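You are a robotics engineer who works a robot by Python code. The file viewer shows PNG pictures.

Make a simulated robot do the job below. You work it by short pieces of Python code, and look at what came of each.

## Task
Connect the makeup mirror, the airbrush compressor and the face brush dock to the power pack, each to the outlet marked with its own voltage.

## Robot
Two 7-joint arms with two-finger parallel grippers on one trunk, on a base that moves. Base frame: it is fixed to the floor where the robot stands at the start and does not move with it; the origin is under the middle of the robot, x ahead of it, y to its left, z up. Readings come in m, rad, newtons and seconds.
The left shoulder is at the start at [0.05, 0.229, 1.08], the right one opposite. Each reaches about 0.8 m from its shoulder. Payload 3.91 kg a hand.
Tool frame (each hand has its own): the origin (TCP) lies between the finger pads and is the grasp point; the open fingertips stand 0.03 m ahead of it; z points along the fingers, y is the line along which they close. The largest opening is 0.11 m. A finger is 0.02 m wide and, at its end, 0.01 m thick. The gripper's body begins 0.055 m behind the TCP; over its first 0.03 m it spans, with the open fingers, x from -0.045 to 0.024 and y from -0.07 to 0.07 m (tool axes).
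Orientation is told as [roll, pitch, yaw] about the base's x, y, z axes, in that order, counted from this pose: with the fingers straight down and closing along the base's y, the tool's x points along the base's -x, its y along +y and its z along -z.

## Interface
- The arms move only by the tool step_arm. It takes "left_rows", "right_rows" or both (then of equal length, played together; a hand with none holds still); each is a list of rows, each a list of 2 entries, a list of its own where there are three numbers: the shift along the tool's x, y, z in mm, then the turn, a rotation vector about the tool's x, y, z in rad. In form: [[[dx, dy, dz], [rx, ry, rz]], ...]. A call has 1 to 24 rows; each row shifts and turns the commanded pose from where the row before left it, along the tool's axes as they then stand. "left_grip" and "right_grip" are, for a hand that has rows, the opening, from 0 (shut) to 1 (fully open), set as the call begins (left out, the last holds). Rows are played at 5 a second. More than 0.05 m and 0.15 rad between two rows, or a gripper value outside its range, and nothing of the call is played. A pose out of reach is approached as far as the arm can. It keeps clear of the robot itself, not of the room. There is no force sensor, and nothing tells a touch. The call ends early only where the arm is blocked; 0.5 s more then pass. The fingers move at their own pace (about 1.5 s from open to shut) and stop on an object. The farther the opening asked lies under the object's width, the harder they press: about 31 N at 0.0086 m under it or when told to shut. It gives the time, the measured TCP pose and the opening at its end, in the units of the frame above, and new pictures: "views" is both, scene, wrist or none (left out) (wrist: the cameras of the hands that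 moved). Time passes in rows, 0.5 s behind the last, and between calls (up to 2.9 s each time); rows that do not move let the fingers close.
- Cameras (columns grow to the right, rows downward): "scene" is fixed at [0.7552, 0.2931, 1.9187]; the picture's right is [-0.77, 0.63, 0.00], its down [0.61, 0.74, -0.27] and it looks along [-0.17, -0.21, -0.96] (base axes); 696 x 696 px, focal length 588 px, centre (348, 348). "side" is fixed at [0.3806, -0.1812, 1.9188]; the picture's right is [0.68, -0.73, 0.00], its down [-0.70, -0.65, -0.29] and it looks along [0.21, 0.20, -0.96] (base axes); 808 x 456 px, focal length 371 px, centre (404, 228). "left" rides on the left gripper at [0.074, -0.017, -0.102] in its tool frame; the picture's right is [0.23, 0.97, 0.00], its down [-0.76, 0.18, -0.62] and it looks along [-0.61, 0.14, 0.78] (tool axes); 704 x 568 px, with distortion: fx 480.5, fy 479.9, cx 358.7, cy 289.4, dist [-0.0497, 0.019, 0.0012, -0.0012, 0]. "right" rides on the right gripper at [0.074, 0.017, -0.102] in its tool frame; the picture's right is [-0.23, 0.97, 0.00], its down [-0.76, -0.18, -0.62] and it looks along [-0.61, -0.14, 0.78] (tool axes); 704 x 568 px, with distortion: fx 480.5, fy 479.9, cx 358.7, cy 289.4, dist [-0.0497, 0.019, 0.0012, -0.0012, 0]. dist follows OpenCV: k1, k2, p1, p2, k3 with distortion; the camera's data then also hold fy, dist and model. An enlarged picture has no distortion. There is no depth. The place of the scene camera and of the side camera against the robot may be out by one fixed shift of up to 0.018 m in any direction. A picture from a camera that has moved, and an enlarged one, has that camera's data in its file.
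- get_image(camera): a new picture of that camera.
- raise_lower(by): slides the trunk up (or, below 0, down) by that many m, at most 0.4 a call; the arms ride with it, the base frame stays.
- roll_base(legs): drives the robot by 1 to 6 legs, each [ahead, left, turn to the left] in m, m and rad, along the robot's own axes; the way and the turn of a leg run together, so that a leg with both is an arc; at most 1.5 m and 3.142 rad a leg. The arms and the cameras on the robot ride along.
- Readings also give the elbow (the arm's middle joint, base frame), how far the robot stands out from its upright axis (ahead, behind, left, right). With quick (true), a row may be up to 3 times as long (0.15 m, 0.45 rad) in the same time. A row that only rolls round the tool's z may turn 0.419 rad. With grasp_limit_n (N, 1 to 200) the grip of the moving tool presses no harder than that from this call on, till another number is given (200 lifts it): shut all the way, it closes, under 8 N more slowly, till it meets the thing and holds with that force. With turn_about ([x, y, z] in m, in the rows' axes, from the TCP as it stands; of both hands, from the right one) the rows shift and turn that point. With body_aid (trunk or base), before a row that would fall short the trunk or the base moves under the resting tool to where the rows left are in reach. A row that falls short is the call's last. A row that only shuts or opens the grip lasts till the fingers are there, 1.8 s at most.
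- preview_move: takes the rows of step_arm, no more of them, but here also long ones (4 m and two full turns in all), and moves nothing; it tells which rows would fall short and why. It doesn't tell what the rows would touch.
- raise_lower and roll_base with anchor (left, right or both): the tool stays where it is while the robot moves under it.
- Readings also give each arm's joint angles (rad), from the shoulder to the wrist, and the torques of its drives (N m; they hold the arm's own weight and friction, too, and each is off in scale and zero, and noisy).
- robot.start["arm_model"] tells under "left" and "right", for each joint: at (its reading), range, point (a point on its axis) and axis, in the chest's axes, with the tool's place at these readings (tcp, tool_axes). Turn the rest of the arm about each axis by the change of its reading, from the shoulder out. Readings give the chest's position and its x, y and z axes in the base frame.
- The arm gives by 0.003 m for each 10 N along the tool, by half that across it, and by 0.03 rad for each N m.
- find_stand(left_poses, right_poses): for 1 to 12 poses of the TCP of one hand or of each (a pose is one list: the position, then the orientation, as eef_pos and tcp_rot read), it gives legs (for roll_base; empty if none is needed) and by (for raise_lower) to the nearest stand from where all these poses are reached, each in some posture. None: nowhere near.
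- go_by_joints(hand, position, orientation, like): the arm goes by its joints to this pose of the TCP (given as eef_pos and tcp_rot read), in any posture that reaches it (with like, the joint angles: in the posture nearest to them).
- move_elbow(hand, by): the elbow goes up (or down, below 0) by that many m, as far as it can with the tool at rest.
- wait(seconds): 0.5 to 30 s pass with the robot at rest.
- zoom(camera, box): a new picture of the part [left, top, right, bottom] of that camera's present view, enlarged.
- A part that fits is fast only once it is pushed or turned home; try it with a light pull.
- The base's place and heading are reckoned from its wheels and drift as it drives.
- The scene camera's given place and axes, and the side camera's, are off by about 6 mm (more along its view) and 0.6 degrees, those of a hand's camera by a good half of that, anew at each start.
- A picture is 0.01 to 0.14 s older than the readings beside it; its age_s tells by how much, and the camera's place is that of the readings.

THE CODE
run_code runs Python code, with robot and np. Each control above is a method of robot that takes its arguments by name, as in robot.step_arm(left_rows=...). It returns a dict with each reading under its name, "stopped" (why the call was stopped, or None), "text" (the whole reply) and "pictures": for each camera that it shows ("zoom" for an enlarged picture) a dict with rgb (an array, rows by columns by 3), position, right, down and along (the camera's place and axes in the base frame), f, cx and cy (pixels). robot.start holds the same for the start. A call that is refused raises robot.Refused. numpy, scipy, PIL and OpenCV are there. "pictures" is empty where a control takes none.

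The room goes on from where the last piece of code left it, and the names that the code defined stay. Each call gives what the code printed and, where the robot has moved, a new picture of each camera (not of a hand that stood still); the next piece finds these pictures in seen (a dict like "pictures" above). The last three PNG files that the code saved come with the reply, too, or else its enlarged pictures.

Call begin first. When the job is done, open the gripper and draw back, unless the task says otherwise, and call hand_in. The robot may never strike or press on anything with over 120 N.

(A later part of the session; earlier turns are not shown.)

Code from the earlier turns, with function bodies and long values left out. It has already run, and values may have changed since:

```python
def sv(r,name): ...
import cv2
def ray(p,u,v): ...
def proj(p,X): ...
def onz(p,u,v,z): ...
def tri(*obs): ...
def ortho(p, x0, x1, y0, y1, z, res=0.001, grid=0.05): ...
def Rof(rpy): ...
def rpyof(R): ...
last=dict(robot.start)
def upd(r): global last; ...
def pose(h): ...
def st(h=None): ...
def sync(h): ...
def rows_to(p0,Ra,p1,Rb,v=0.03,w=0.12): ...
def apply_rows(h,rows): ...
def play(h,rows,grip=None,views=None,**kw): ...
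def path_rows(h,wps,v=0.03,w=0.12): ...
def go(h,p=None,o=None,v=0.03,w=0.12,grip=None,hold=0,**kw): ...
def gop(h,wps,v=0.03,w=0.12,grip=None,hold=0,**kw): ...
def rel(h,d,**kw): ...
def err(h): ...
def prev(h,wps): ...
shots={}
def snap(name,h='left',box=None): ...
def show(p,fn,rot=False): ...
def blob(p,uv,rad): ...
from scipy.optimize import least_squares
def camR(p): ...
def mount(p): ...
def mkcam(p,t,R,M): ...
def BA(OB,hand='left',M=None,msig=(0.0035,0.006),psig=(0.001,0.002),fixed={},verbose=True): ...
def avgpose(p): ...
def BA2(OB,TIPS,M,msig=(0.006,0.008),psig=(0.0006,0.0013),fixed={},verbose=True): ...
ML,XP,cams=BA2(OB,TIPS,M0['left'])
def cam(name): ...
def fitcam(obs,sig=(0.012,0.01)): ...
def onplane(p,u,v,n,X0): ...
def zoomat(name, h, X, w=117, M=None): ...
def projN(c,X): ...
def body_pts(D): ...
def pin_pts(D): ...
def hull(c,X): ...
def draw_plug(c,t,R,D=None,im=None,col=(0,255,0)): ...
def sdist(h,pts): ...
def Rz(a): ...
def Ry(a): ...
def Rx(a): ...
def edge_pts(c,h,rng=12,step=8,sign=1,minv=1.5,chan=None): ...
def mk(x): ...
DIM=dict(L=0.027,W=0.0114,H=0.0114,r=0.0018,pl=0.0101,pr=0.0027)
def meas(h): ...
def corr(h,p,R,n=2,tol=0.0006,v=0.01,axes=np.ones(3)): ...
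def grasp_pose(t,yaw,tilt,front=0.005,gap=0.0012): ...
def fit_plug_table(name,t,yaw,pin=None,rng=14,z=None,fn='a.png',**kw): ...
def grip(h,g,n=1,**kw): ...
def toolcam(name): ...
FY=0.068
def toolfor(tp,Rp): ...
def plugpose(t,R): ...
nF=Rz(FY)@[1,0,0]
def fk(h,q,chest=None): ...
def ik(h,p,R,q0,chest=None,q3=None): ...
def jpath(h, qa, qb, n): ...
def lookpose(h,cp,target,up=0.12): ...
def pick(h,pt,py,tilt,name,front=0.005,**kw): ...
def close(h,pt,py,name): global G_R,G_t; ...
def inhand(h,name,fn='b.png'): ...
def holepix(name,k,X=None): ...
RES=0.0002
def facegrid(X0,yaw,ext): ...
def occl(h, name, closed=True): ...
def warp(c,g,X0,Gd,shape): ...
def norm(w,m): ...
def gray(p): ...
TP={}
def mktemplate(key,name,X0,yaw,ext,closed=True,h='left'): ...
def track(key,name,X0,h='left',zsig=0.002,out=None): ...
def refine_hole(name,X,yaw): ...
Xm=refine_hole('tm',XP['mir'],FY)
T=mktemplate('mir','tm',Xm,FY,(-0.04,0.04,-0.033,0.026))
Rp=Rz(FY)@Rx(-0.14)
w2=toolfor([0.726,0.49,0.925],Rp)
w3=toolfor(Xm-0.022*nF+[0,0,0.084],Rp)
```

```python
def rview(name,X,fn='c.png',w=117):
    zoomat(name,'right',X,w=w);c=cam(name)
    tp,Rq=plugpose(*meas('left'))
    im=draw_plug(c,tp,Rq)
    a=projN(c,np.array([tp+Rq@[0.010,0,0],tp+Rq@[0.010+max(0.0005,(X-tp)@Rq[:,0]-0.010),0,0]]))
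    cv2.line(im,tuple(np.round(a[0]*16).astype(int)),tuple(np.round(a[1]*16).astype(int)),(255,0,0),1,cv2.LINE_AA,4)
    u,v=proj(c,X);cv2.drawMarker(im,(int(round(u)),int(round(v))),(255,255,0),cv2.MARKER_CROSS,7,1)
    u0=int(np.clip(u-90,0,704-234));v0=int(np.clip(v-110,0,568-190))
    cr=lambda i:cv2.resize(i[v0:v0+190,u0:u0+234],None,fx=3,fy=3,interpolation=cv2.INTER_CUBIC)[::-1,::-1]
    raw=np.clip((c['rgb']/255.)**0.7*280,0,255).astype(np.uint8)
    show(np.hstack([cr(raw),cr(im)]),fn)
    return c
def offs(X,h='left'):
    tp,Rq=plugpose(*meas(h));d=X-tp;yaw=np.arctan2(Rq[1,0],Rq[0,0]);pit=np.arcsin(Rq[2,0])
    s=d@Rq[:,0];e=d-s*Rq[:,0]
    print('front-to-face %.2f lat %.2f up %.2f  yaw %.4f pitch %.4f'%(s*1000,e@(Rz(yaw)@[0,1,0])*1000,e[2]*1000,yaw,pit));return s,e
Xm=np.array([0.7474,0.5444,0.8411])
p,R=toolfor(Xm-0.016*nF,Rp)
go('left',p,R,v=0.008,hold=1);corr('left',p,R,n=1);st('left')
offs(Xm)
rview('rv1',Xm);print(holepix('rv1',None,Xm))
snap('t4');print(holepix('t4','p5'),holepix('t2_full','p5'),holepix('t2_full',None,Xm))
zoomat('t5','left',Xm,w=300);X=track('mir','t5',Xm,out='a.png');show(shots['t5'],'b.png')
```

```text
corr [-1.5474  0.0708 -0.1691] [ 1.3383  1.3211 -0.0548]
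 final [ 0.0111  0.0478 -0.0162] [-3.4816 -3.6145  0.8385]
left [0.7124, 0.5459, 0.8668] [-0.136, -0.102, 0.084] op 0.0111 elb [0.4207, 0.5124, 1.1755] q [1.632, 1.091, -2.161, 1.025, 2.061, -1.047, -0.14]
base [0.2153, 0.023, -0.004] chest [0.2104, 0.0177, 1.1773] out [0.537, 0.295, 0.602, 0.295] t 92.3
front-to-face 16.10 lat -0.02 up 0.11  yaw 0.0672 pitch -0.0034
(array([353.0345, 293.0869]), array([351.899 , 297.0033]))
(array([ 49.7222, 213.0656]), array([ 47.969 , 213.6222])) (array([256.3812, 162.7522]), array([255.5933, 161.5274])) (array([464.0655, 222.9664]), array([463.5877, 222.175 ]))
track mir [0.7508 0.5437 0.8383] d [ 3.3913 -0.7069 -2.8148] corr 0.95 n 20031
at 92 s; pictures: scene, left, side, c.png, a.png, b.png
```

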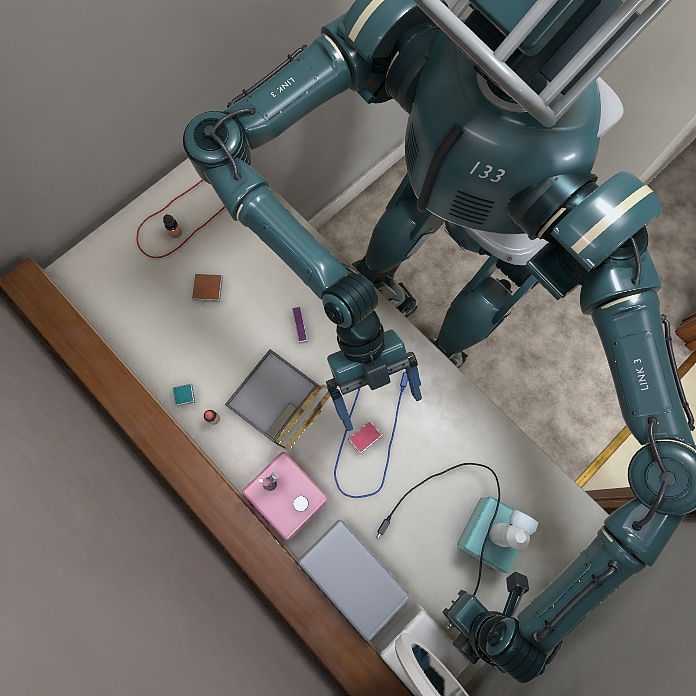

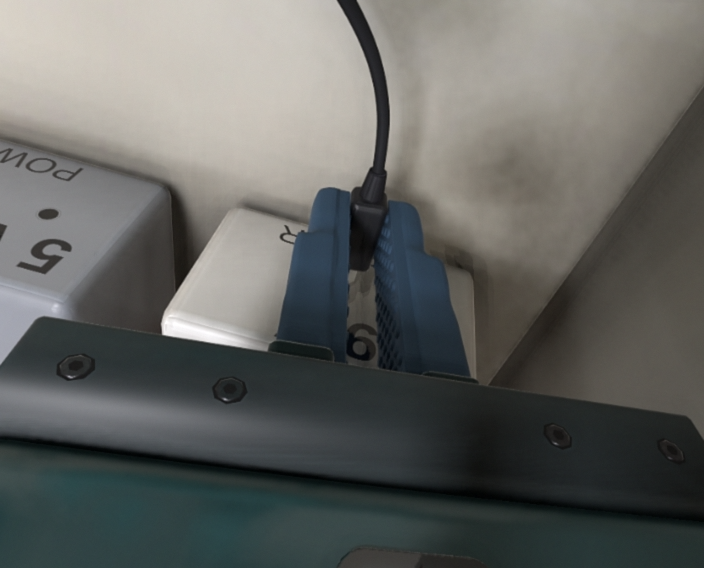

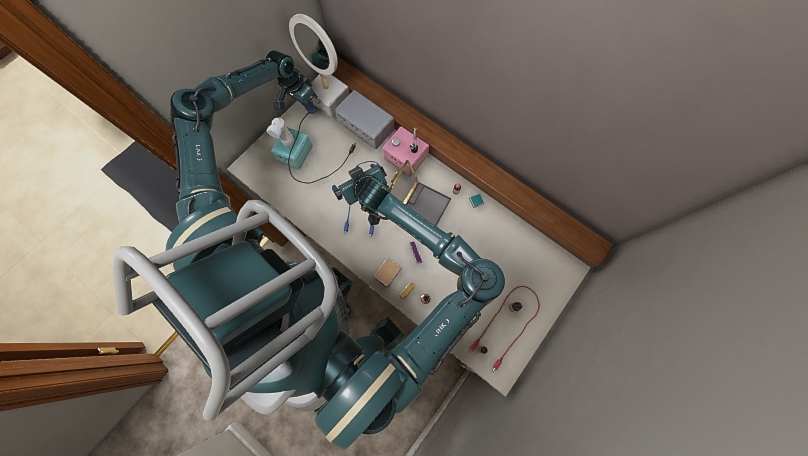

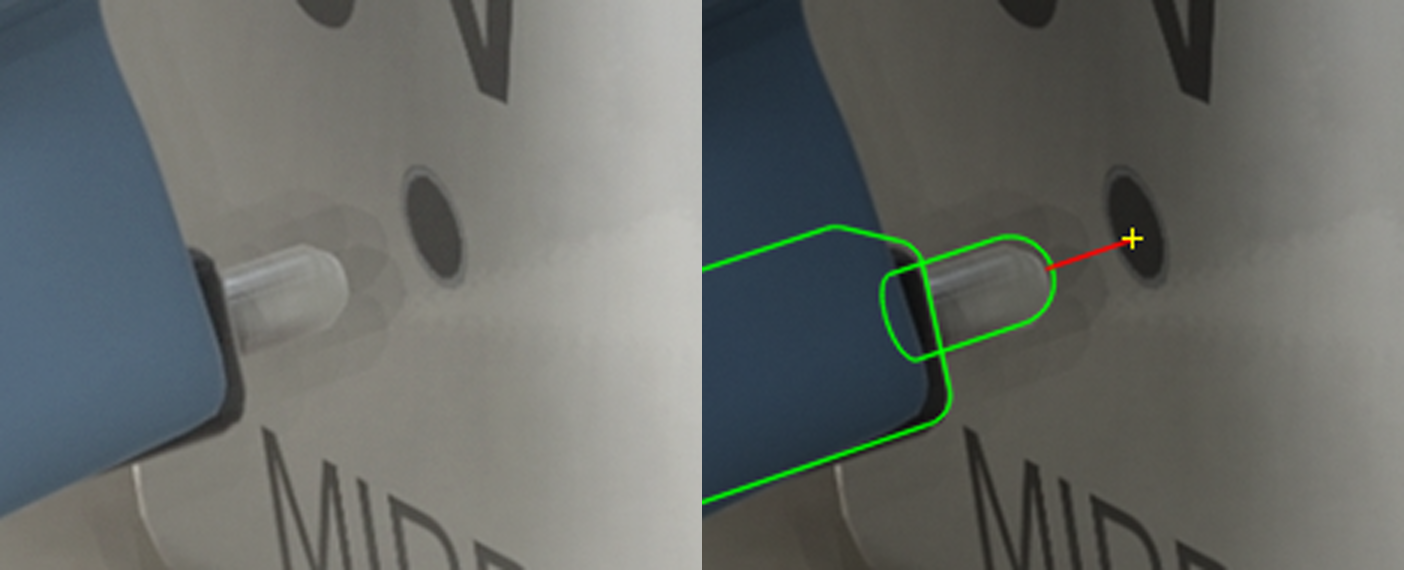

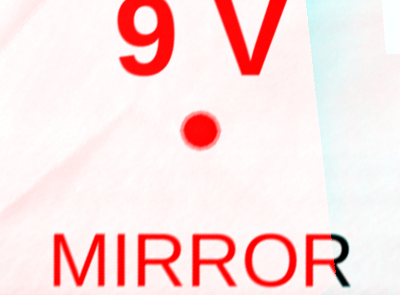

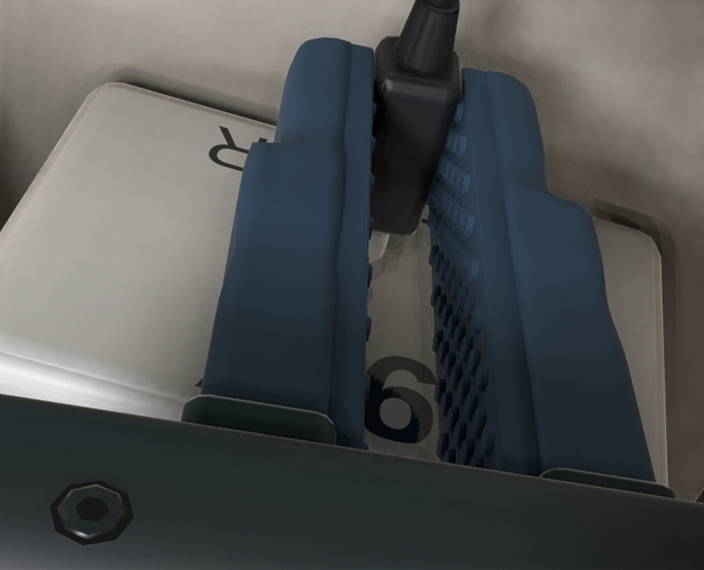

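```python
def occl(h,name,closed=True):
    p=shots[name];f=shots['s1' if h=='left' else 'r2']
    polys=[np.array([(704,413),(704,568),(0,568),(0,315),(40,314)],float)]
    if closed: polys+=[np.array(a,float) for a in([(308,184),(354,186),(352,290),(349,366),(266,350),(268,337),(277,336),(294,230),(305,228)],
        [(383,196),(421,200),(428,250),(446,256),(472,372),(481,376),(480,388),(376,370),(372,270)],[(350,186),(362,165),(390,168),(392,200),(374,262),(368,276),(360,290),(348,290)])]
    f0=dict(f);f0['position']=np.zeros(3);f0['right'],f0['down'],f0['along']=np.eye(3)
    p0=dict(p);p0['position']=np.zeros(3);p0['right'],p0['down'],p0['along']=np.eye(3)
    m=np.ones(p['rgb'].shape[:2],np.uint8)
    for poly in polys:
        dense=np.concatenate([np.linspace(poly[i],poly[(i+1)%len(poly)],8) for i in range(len(poly))])
        uv=projN(p0,np.array([ray(f0,*q)[1] for q in dense]));cv2.fillPoly(m,[np.round(uv).astype(np.int32)],0)
    return m
def track(key,name,X0,h='left',zsig=0.001,out=None,sgs=(4,2,1.2)):
    tp=TP[key];c=cam(name);g=gray(c);om=occl(h,name).astype(np.float32);X=np.array(X0,float)
    ax=(X-c['position']);ax/=np.linalg.norm(ax)
    for sg in sgs:
        m=(warp(c,om,X,tp['G'],tp['sh'])>0.99)
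        me=cv2.erode((m&tp['m']).astype(np.uint8),np.ones((5,5)))>0;mf=me.astype(np.float32)
        b=cv2.GaussianBlur(tp['T']*mf,(0,0),sg)[me][::3]
        def f(d,ret=False):
            m2=warp(c,om,X+d*1e-3,tp['G'],tp['sh'])>0.99
            w=norm(warp(c,g,X+d*1e-3,tp['G'],tp['sh']),m2)
            a=cv2.GaussianBlur(w*mf,(0,0),sg)[me][::3]
            k=(a@b)/(a@a)
            if ret: return w,np.corrcoef(a,b)[0,1]
            return np.concatenate([(k*a-b)/0.08,[(X+d*1e-3-X0)@ax/zsig*5]*2])
        def J(d): return np.stack([(f(d+e*0.1)-f(d-e*0.1))/0.2 for e in np.eye(3)],1)
        r=least_squares(f,np.zeros(3),jac=J,loss='soft_l1',max_nfev=12)
        w,cc=f(r.x,True);X=X+r.x*1e-3
    if out: show(cv2.resize((255-np.clip(np.stack([w,tp['T'],tp['T']],-1)*400,0,255)).astype(np.uint8),None,fx=1.5,fy=1.5),out)
    print('track',key,X,'d',(X-X0)*1000,'corr %.2f'%cc,'n',me.sum())
    return X
X=track('mir','t5',Xm);offs(X)
rel('left',nF*0.004+[0,0,0.0007],v=0.002,hold=2)
offs(Xm)
rview('rv2',Xm);print(holepix('rv2',None,Xm))
zoomat('t6','left',Xm,w=200);X=track('mir','t6',Xm,out='a.png');offs(X);show(shots['t6'],'b.png')
```

```text
track mir [0.7488 0.5439 0.8407] d [ 1.4052 -0.4939 -0.3672] corr 0.95 n 32077
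front-to-face 17.47 lat -0.61 up -0.25  yaw 0.0672 pitch -0.0034
front-to-face 12.13 lat -1.06 up -0.79  yaw 0.0684 pitch -0.0039
(array([353.3129, 287.1495]), array([353.221 , 290.7309]))
track mir [0.7491 0.5445 0.8413] d [1.6643 0.1407 0.2019] corr 0.96 n 28382
front-to-face 13.80 lat -1.03 up -0.58  yaw 0.0684 pitch -0.0039
at 93 s; pictures: scene, left, side, c.png, a.png, b.png
```

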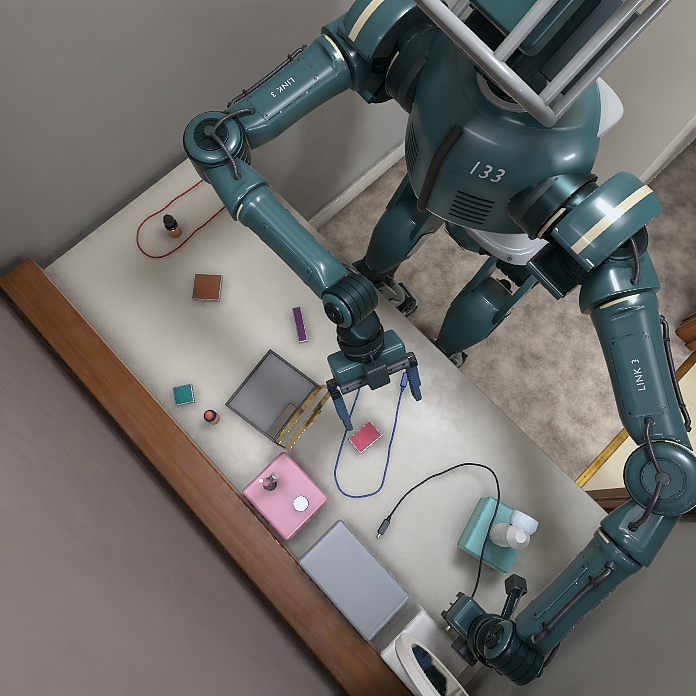

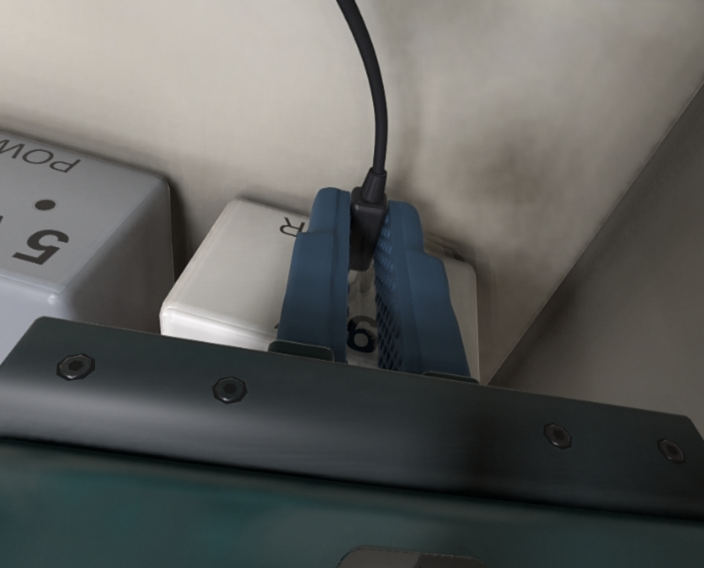

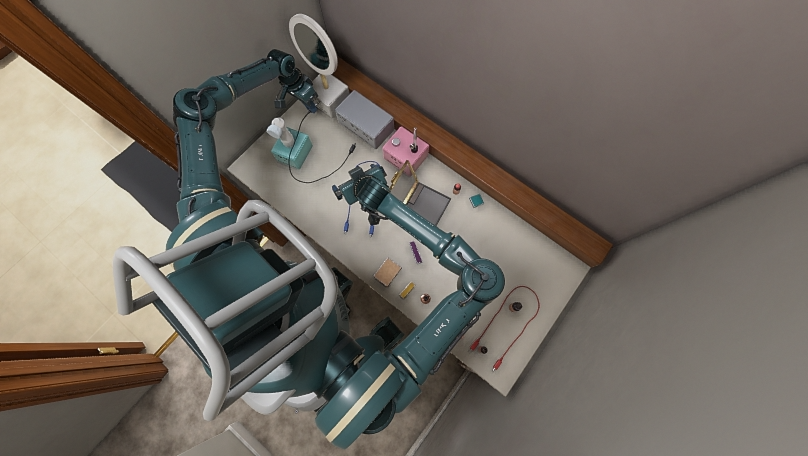

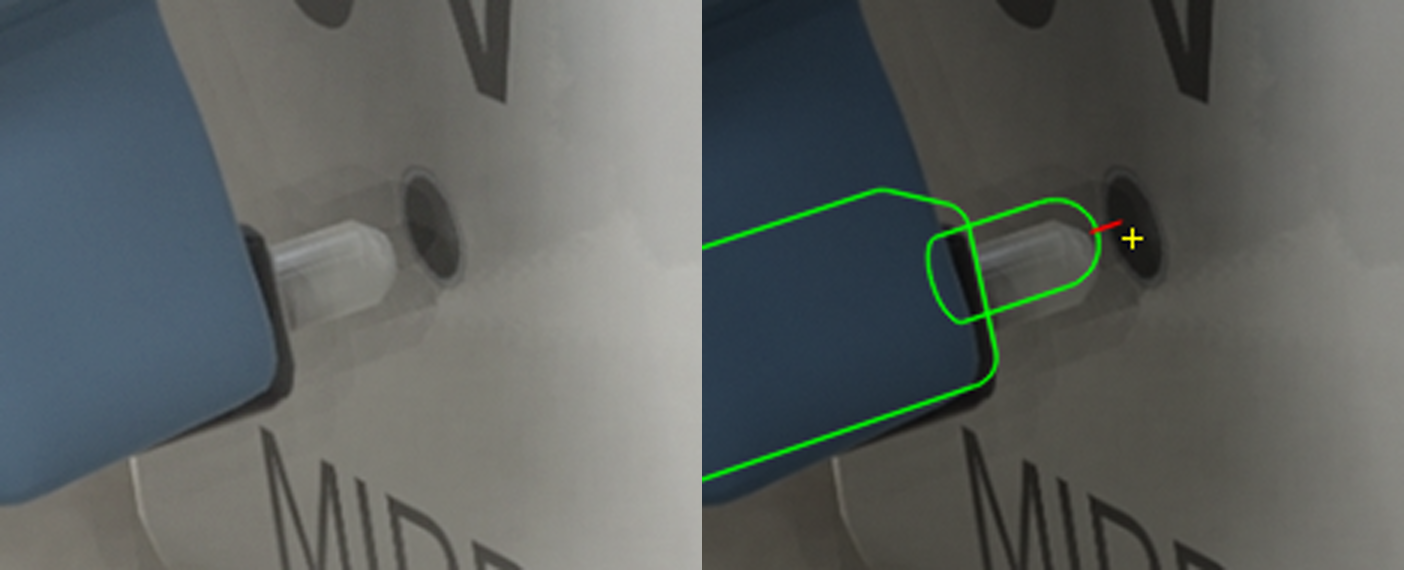

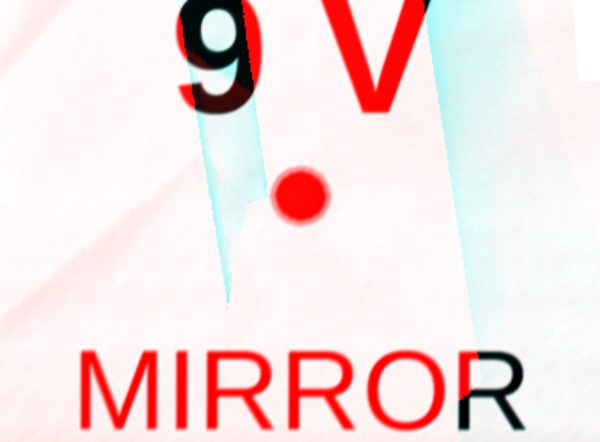

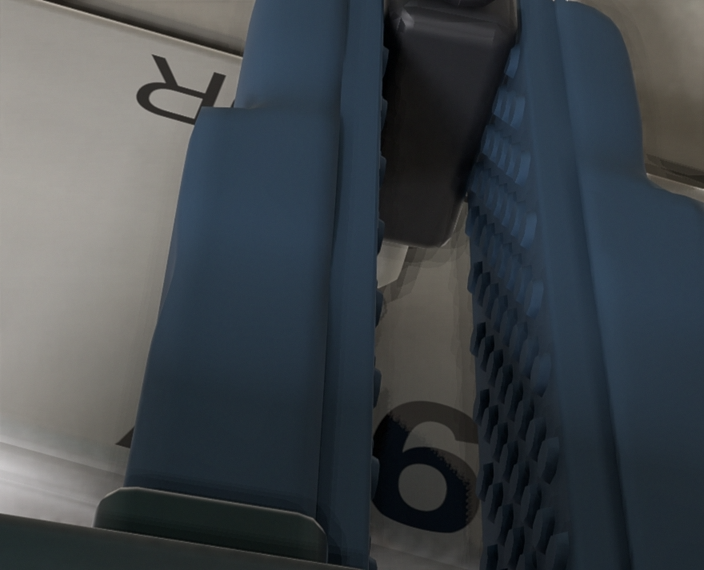

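```python
def rview(name,X,fn='c.png',w=117,h='left',cm='right',ovl=True):
    zoomat(name,cm,X,w=w);c=cam(name)
    tp,Rq=plugpose(*meas(h))
    im=draw_plug(c,tp,Rq)
    u,v=proj(c,X);cv2.drawMarker(im,(int(round(u)),int(round(v))),(255,255,0),cv2.MARKER_CROSS,7,1)
    k=max(1,int(round(3*0.000175/(np.linalg.norm(X-c['position'])/c['f'])**1*1))) if False else 3
    if np.linalg.norm(X-c['position'])/c['f']<0.00013: k=2
    W_,H_=702//k,570//k
    u0=int(np.clip(u-W_*0.38,0,704-W_));v0=int(np.clip(v-H_*0.58,0,568-H_))
    cr=lambda i:cv2.resize(i[v0:v0+H_,u0:u0+W_],None,fx=k,fy=k,interpolation=cv2.INTER_CUBIC)[::-1,::-1]
    raw=np.clip((c['rgb']/255.)**0.7*280,0,255).astype(np.uint8)
    shots[name]['crop']=(u0,v0,W_,H_,k);shots[name]['plug']=(tp,Rq)
    show(np.hstack([cr(raw),cr(im)]),fn)
    return c
def uncrop(name,pts):
    u0,v0,W_,H_,k=shots[name]['crop'];pts=np.array(pts,float)
    return np.stack([u0+((W_*k-1-pts[:,0])+.5)/k-.5,v0+((H_*k-1-pts[:,1])+.5)/k-.5],1)
def fuse(rname,pin,lname,Xl,hole=None,X0=None):
    c=cam(rname);tp,Rq=shots[rname]['plug'];P=uncrop(rname,pin)
    hb=uncrop(rname,[hole])[0] if hole is not None else holepix(rname,None,X0 if X0 is not None else Xl)[1]
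    hl=hull(c,tp+pin_pts(DIM)@Rq.T)
    s=least_squares(lambda s:sdist(hl+s,P),[0.,0.]).x
    cl=cam(lname);ul=proj(cl,Xl)
    def f(X): return np.concatenate([(proj(c,X)+s-hb)*np.linalg.norm(X-c['position'])/c['f'],(proj(cl,X)-ul)*np.linalg.norm(X-cl['position'])/cl['f']])*1000
    r=least_squares(f,Xl,x_scale=0.001);print('pin shift',s,'res mm',r.fun,'X',r.x)
    return offs(r.x)
rview('rv2',Xm)
s,e=fuse('rv2',[(272,246),(352,221),(385,228),(397,250),(394,280),(378,305),(293,329)],'t6',X,X0=Xm)
```

```text
pin shift [-0.0788 -7.6616] res mm [ 0.0987 -0.1426 -0.0623  0.1644] X [0.7476 0.5444 0.8431]
front-to-face 12.33 lat -1.08 up 1.21  yaw 0.0684 pitch -0.0039
at 93 s; pictures: c.png
```

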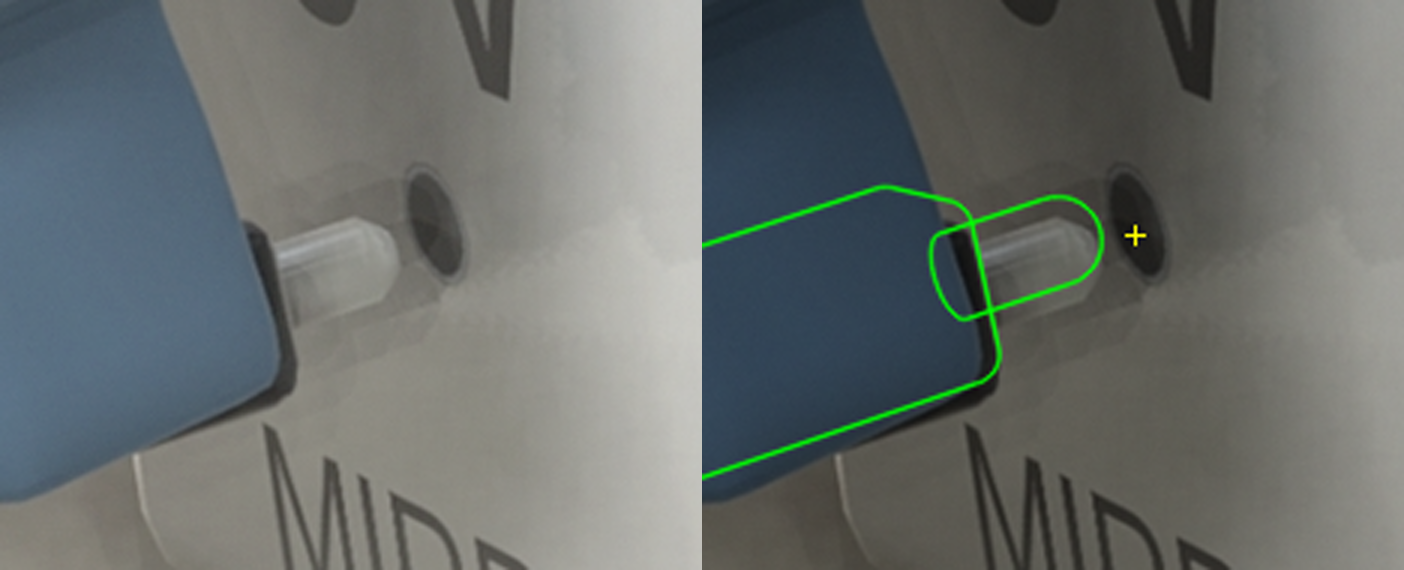

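```python
pin=np.array([(272,246),(352,221),(385,228),(397,250),(394,280),(378,305),(293,329)])+[3,-3]
X=track('mir','t6',np.array([0.7477,0.5444,0.8429]),zsig=0.0001)
s,e=fuse('rv2',pin,'t6',X,X0=Xm)
rel('left',e,v=0.002,hold=2)
Xm2=np.array([0.7476,0.5444,0.8425])
rview('rv3',Xm)
zoomat('t7','left',Xm,w=200);X=track('mir','t7',Xm2,zsig=0.0001);offs(X)
```

```text
track mir [0.7488 0.5445 0.8416] d [ 1.1043  0.1304 -1.3097] corr 0.96 n 28350
pin shift [-1.0788 -6.6616] res mm [ 0.0237 -0.0343 -0.015   0.0395] X [0.7475 0.5444 0.843 ]
front-to-face 12.21 lat -1.05 up 1.16  yaw 0.0684 pitch -0.0039
track mir [0.749  0.5442 0.8416] d [ 1.3786 -0.2298 -0.8546] corr 0.96 n 27180
front-to-face 13.45 lat -0.83 up -1.52  yaw 0.0680 pitch -0.0041
at 94 s; pictures: scene, side, c.png
```

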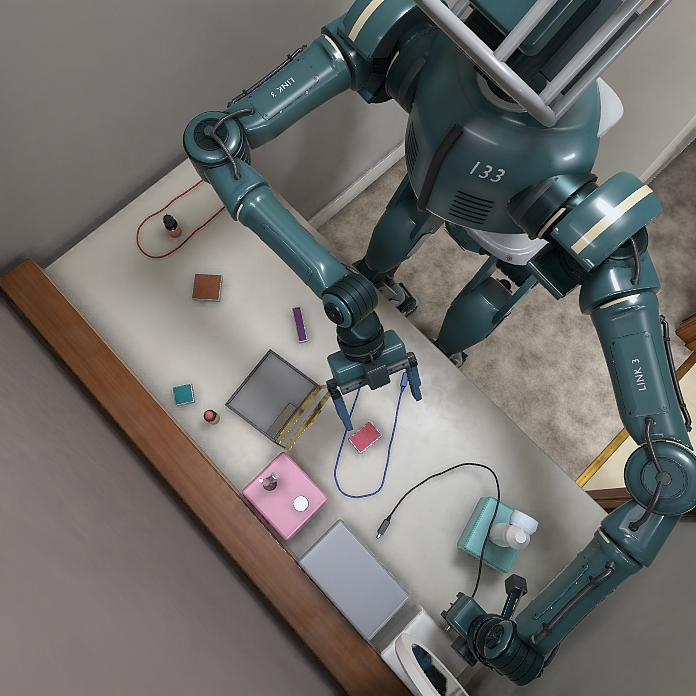

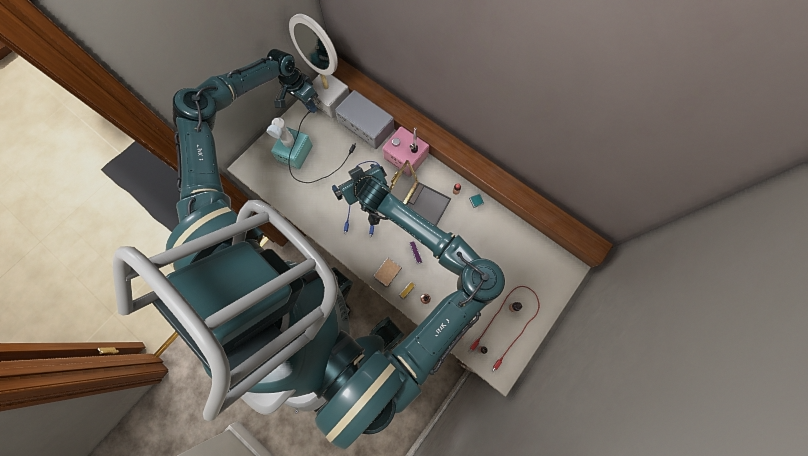

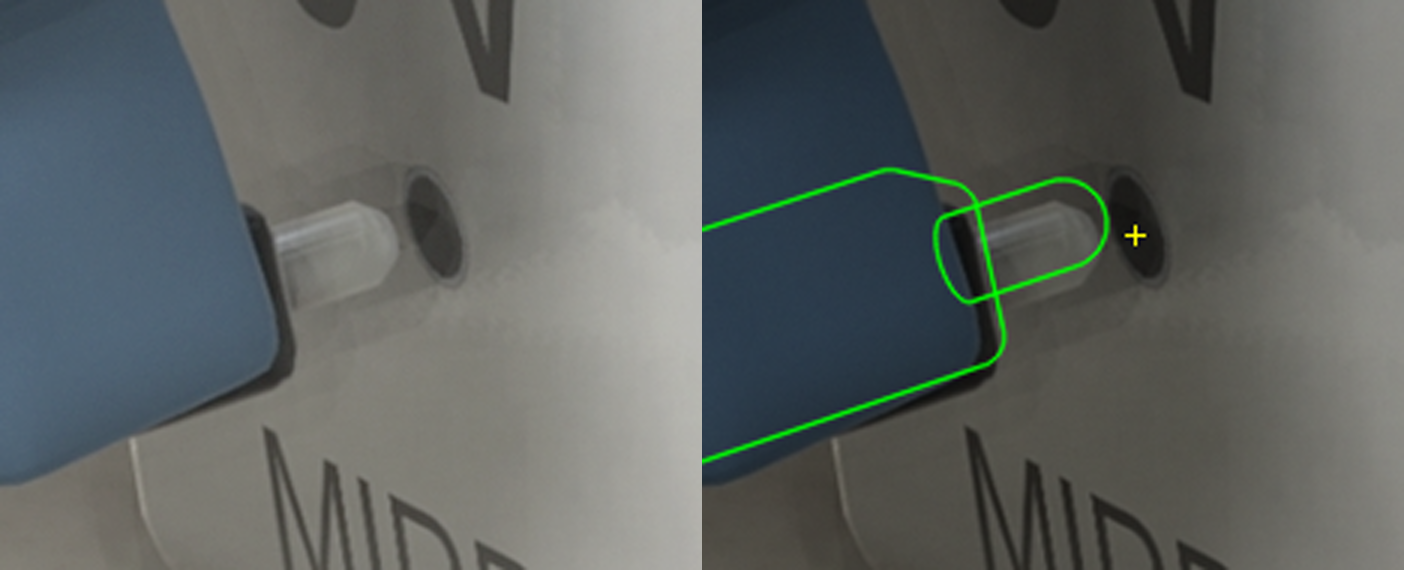

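```python
s,e=fuse('rv3',[(273,229),(350,201),(383,210),(399,235),(395,262),(378,286),(293,310)],'t7',X,X0=Xm)
rel('left',e+nF*0.001,v=0.002,hold=2)
rview('rv4',Xm)
zoomat('t8','left',Xm,w=200);X=track('mir','t8',Xm2,zsig=0.0001);offs(X);print(last['left_joint torques'])
```

```text
pin shift [ 1.4211 -7.2566] res mm [ 0.0846 -0.1204 -0.0534  0.1393] X [0.7477 0.544  0.8432]
front-to-face 12.17 lat -0.87 up 0.05  yaw 0.0680 pitch -0.0041
track mir [0.7476 0.5434 0.8412] d [ 0.0226 -0.9939 -1.2711] corr 0.97 n 25079
front-to-face 12.03 lat 0.39 up -1.49  yaw 0.0683 pitch -0.0045
[16.65, -1.84, 4.82, -2.21, -0.02, 0.14, 0.36]
at 95 s; pictures: scene, side, c.png
```

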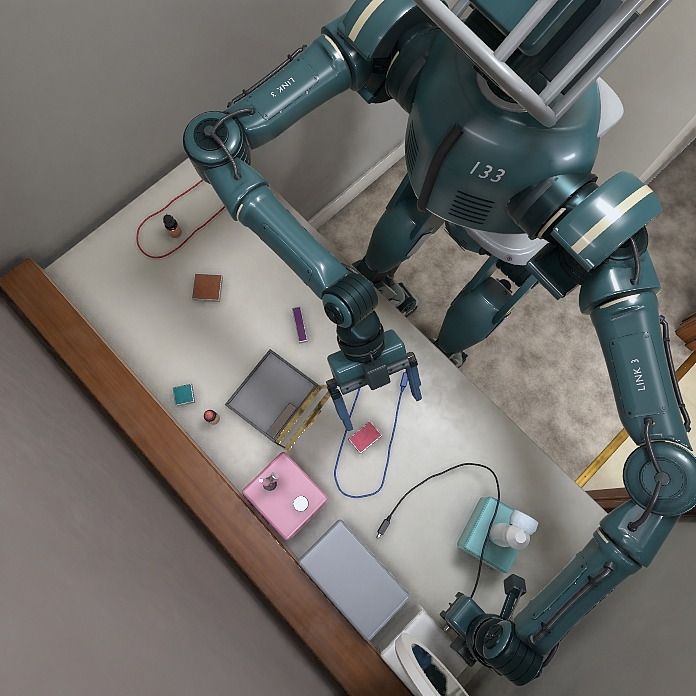

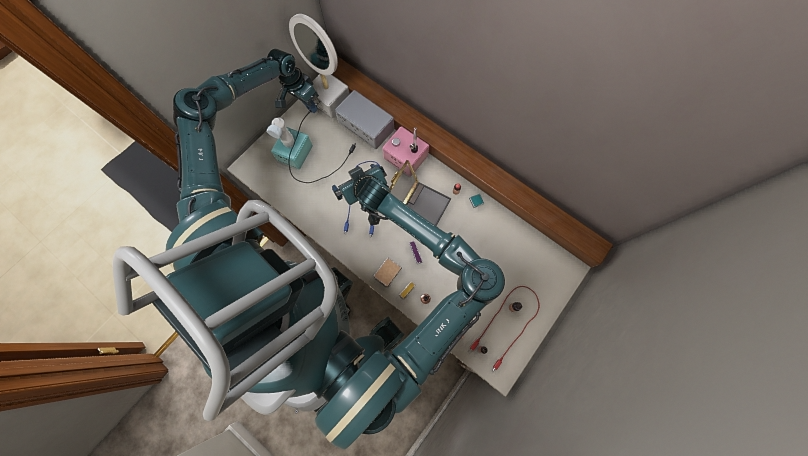

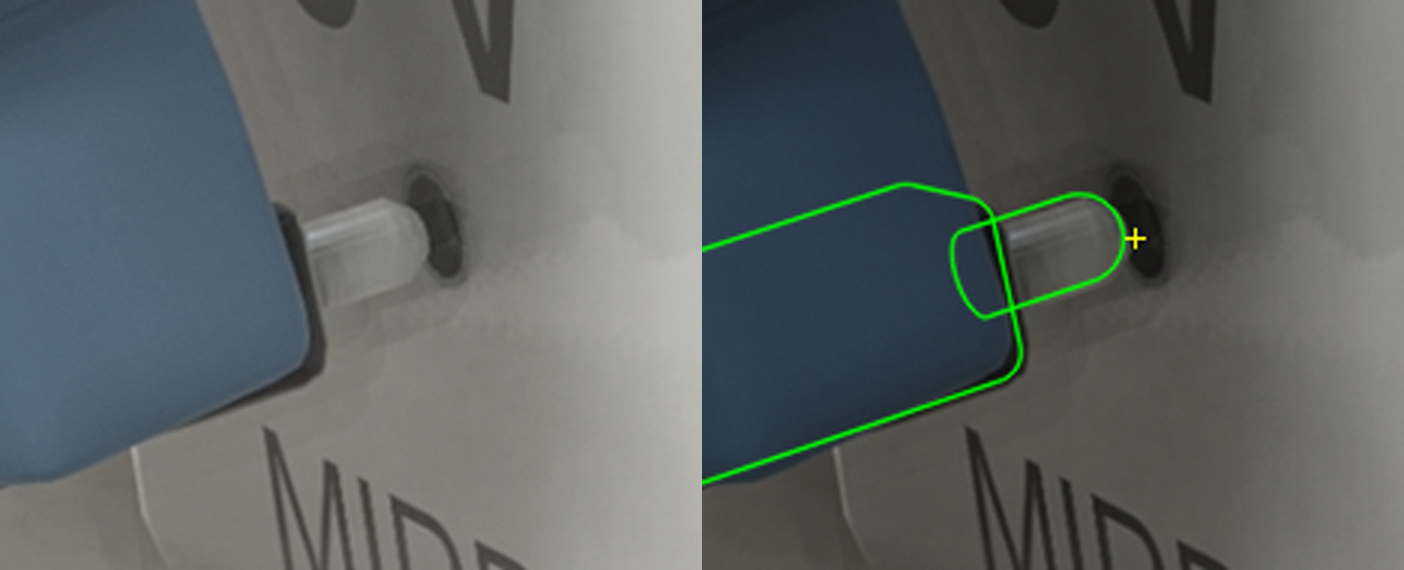

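```python
s,e=fuse('rv4',[(304,225),(382,198),(415,207),(430,232),(426,260),(408,284),(324,307)],'t8',X,hole=(434,228))
rel('left',e*0.5+nF*0.006,v=0.001,hold=2)
rview('rv5',Xm)
zoomat('t9','left',Xm,w=200);X=track('mir','t9',Xm2,zsig=0.0001);offs(X);print(last['left_joint torques'],err('left'))
```

```text
pin shift [-3.3504 -1.2824] res mm [ 0.0109 -0.0153 -0.0068  0.0178] X [0.7465 0.5433 0.8425]
front-to-face 10.90 lat 0.36 up -0.26  yaw 0.0683 pitch -0.0045
track mir [0.7483 0.5437 0.8412] d [ 0.7446 -0.7312 -1.2858] corr 0.97 n 24985
front-to-face 7.83 lat 0.48 up -1.67  yaw 0.0669 pitch -0.0083
[18.06, -2.33, 5.07, -1.97, 0.11, 0.97, 0.36] (array([0.0931, 0.3248, 0.6289]), array([ 0.0008,  0.007 , -0.0004]))
at 97 s; pictures: scene, left, side, c.png
```

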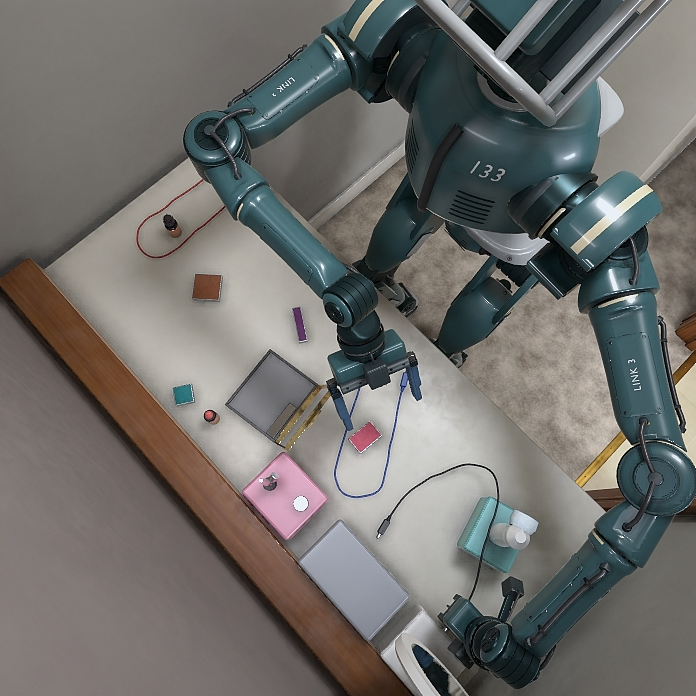

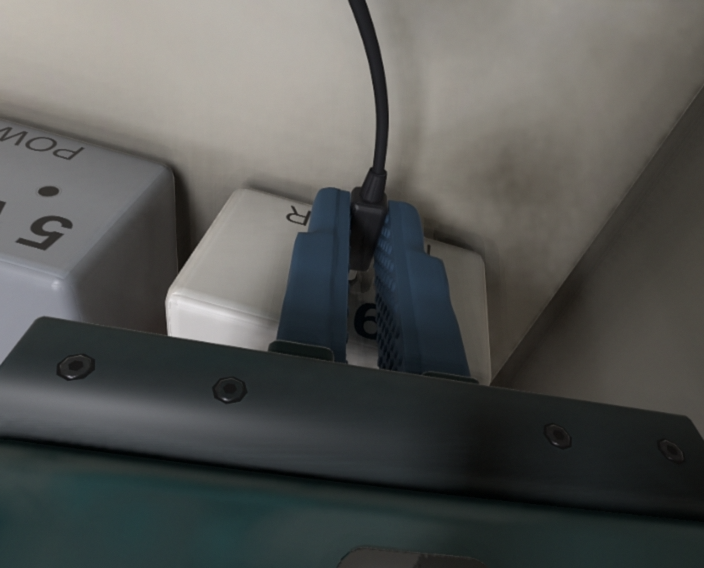

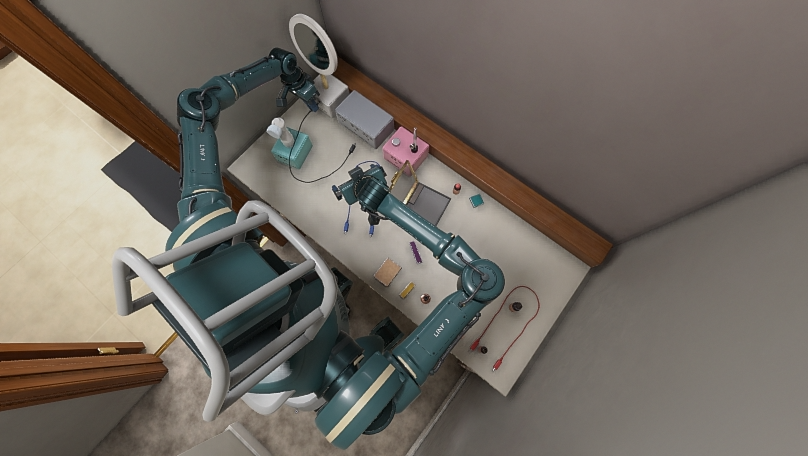

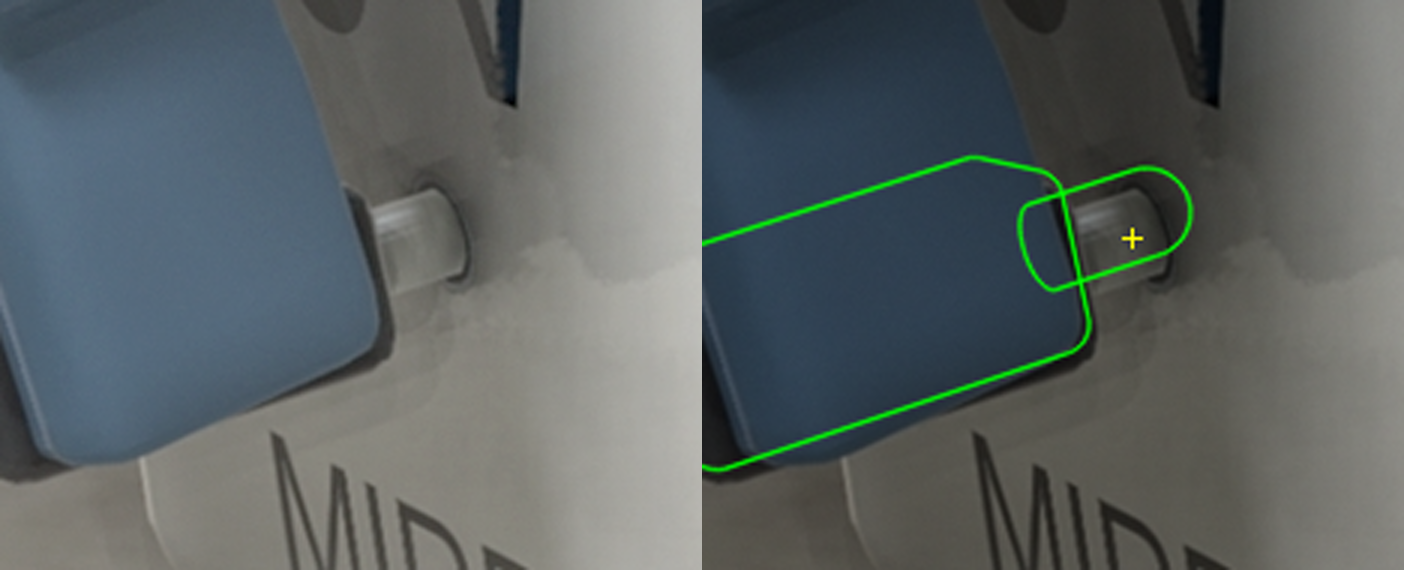

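```python
def ftool(h):
    # rough external force estimate at the plug from wrist+elbow torques (difference to a reference)
    return np.array(last[h+'_joint torques'])
inhand('left','h4',fn='a.png')
rel('left',nF*0.005,v=0.001,hold=2)
rview('rv6',Xm);inhand('left','h5')
zoomat('t9','left',Xm,w=200);X=track('mir','t9',Xm2,zsig=0.0001);offs(X);print(last['left_joint torques'],err('left'))
```

```text
track mir [0.7478 0.5438 0.8414] d [ 0.18   -0.6111 -1.1107] corr 0.97 n 25278
front-to-face 5.67 lat 0.44 up -1.69  yaw 0.0661 pitch -0.0133
[18.65, -3.79, 5.91, -3.11, 0.13, 1.72, 0.33] (array([-3.5953, -0.4149,  0.0289]), array([-0.0007,  0.0119, -0.0025]))
at 98 s; pictures: scene, side, a.png, c.png, b.png
```

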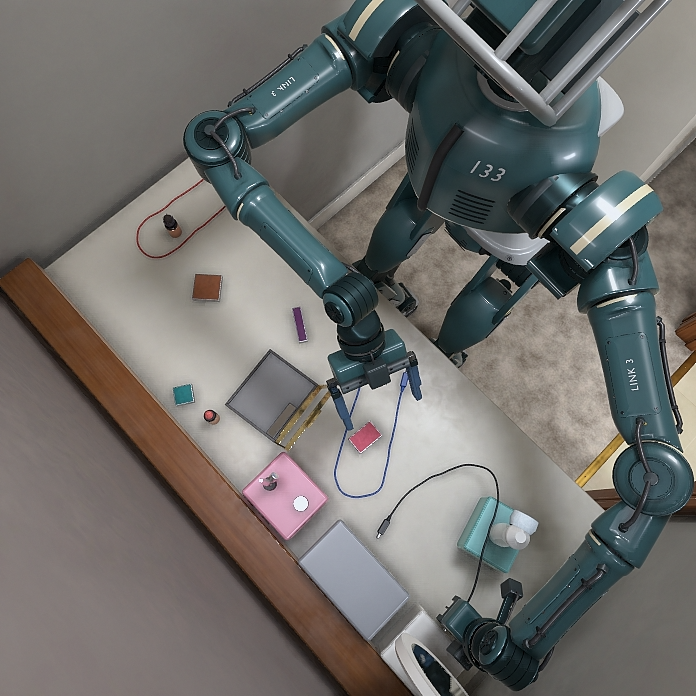

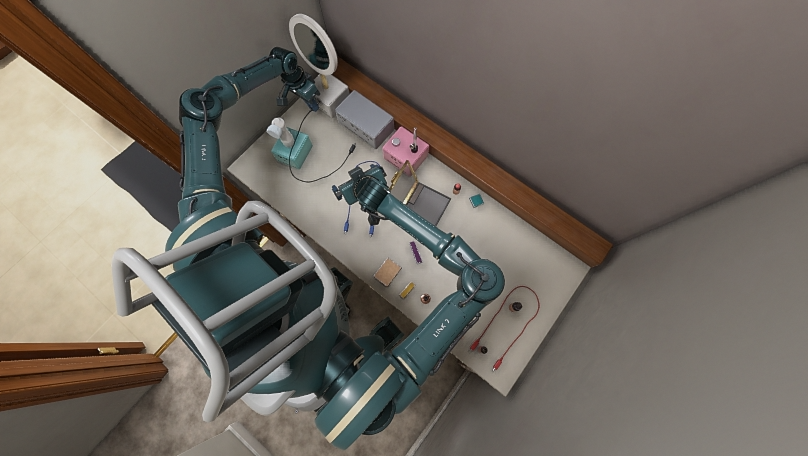

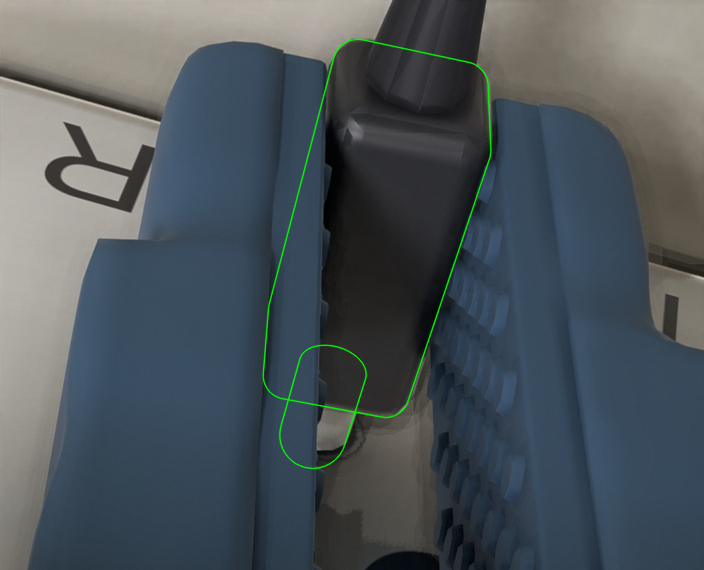

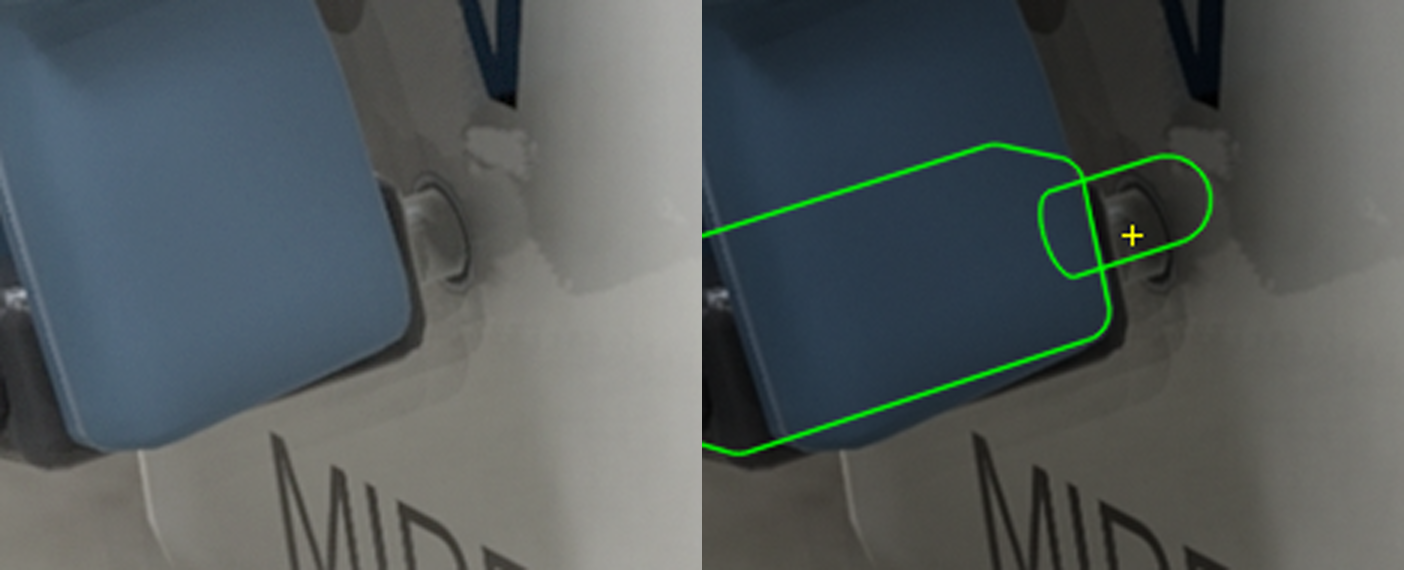

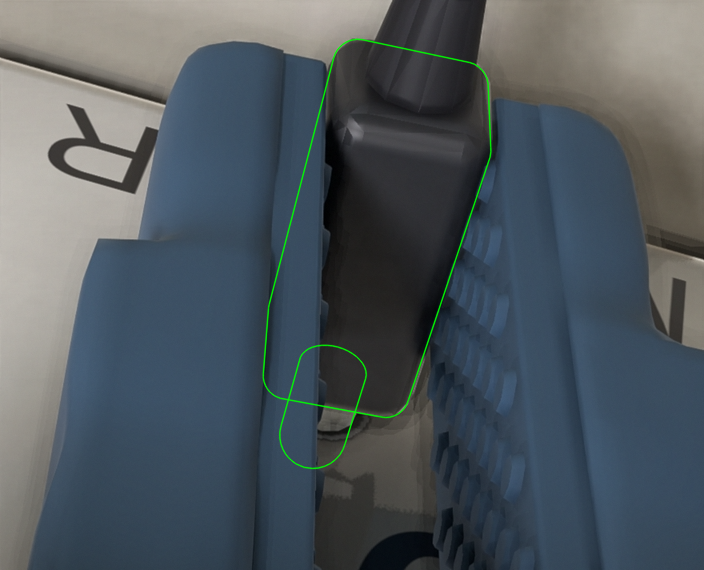

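```python
def pushstep(key,X0,n,d,h='left'):
    rel(h,n*d,v=0.001,hold=2)
    zoomat('tp',h,X0,w=200);X=track(key,'tp',X0,zsig=0.0001,sgs=(3,1.2));s,e=offs(X)
    print('   torques',last[h+'_joint torques'],'lag',err(h)[0]@n);return s
for i in range(3):
    s=pushstep('mir',Xm2,nF,0.003)
    if s<0.0018 or last['left_joint torques'][5]>4.5: break
rview('rv7',Xm);inhand('left','h5')
```

```text
track mir [0.7482 0.5449 0.8415] d [ 0.6466  0.467  -1.0071] corr 0.97 n 26445
front-to-face 1.59 lat 0.44 up -1.53  yaw 0.0667 pitch -0.0134
   torques [18.75, -3.51, 5.65, -2.23, 0.3, 1.49, 0.3] lag -1.9693371769668149
at 99 s; pictures: scene, left, side, c.png, b.png
```

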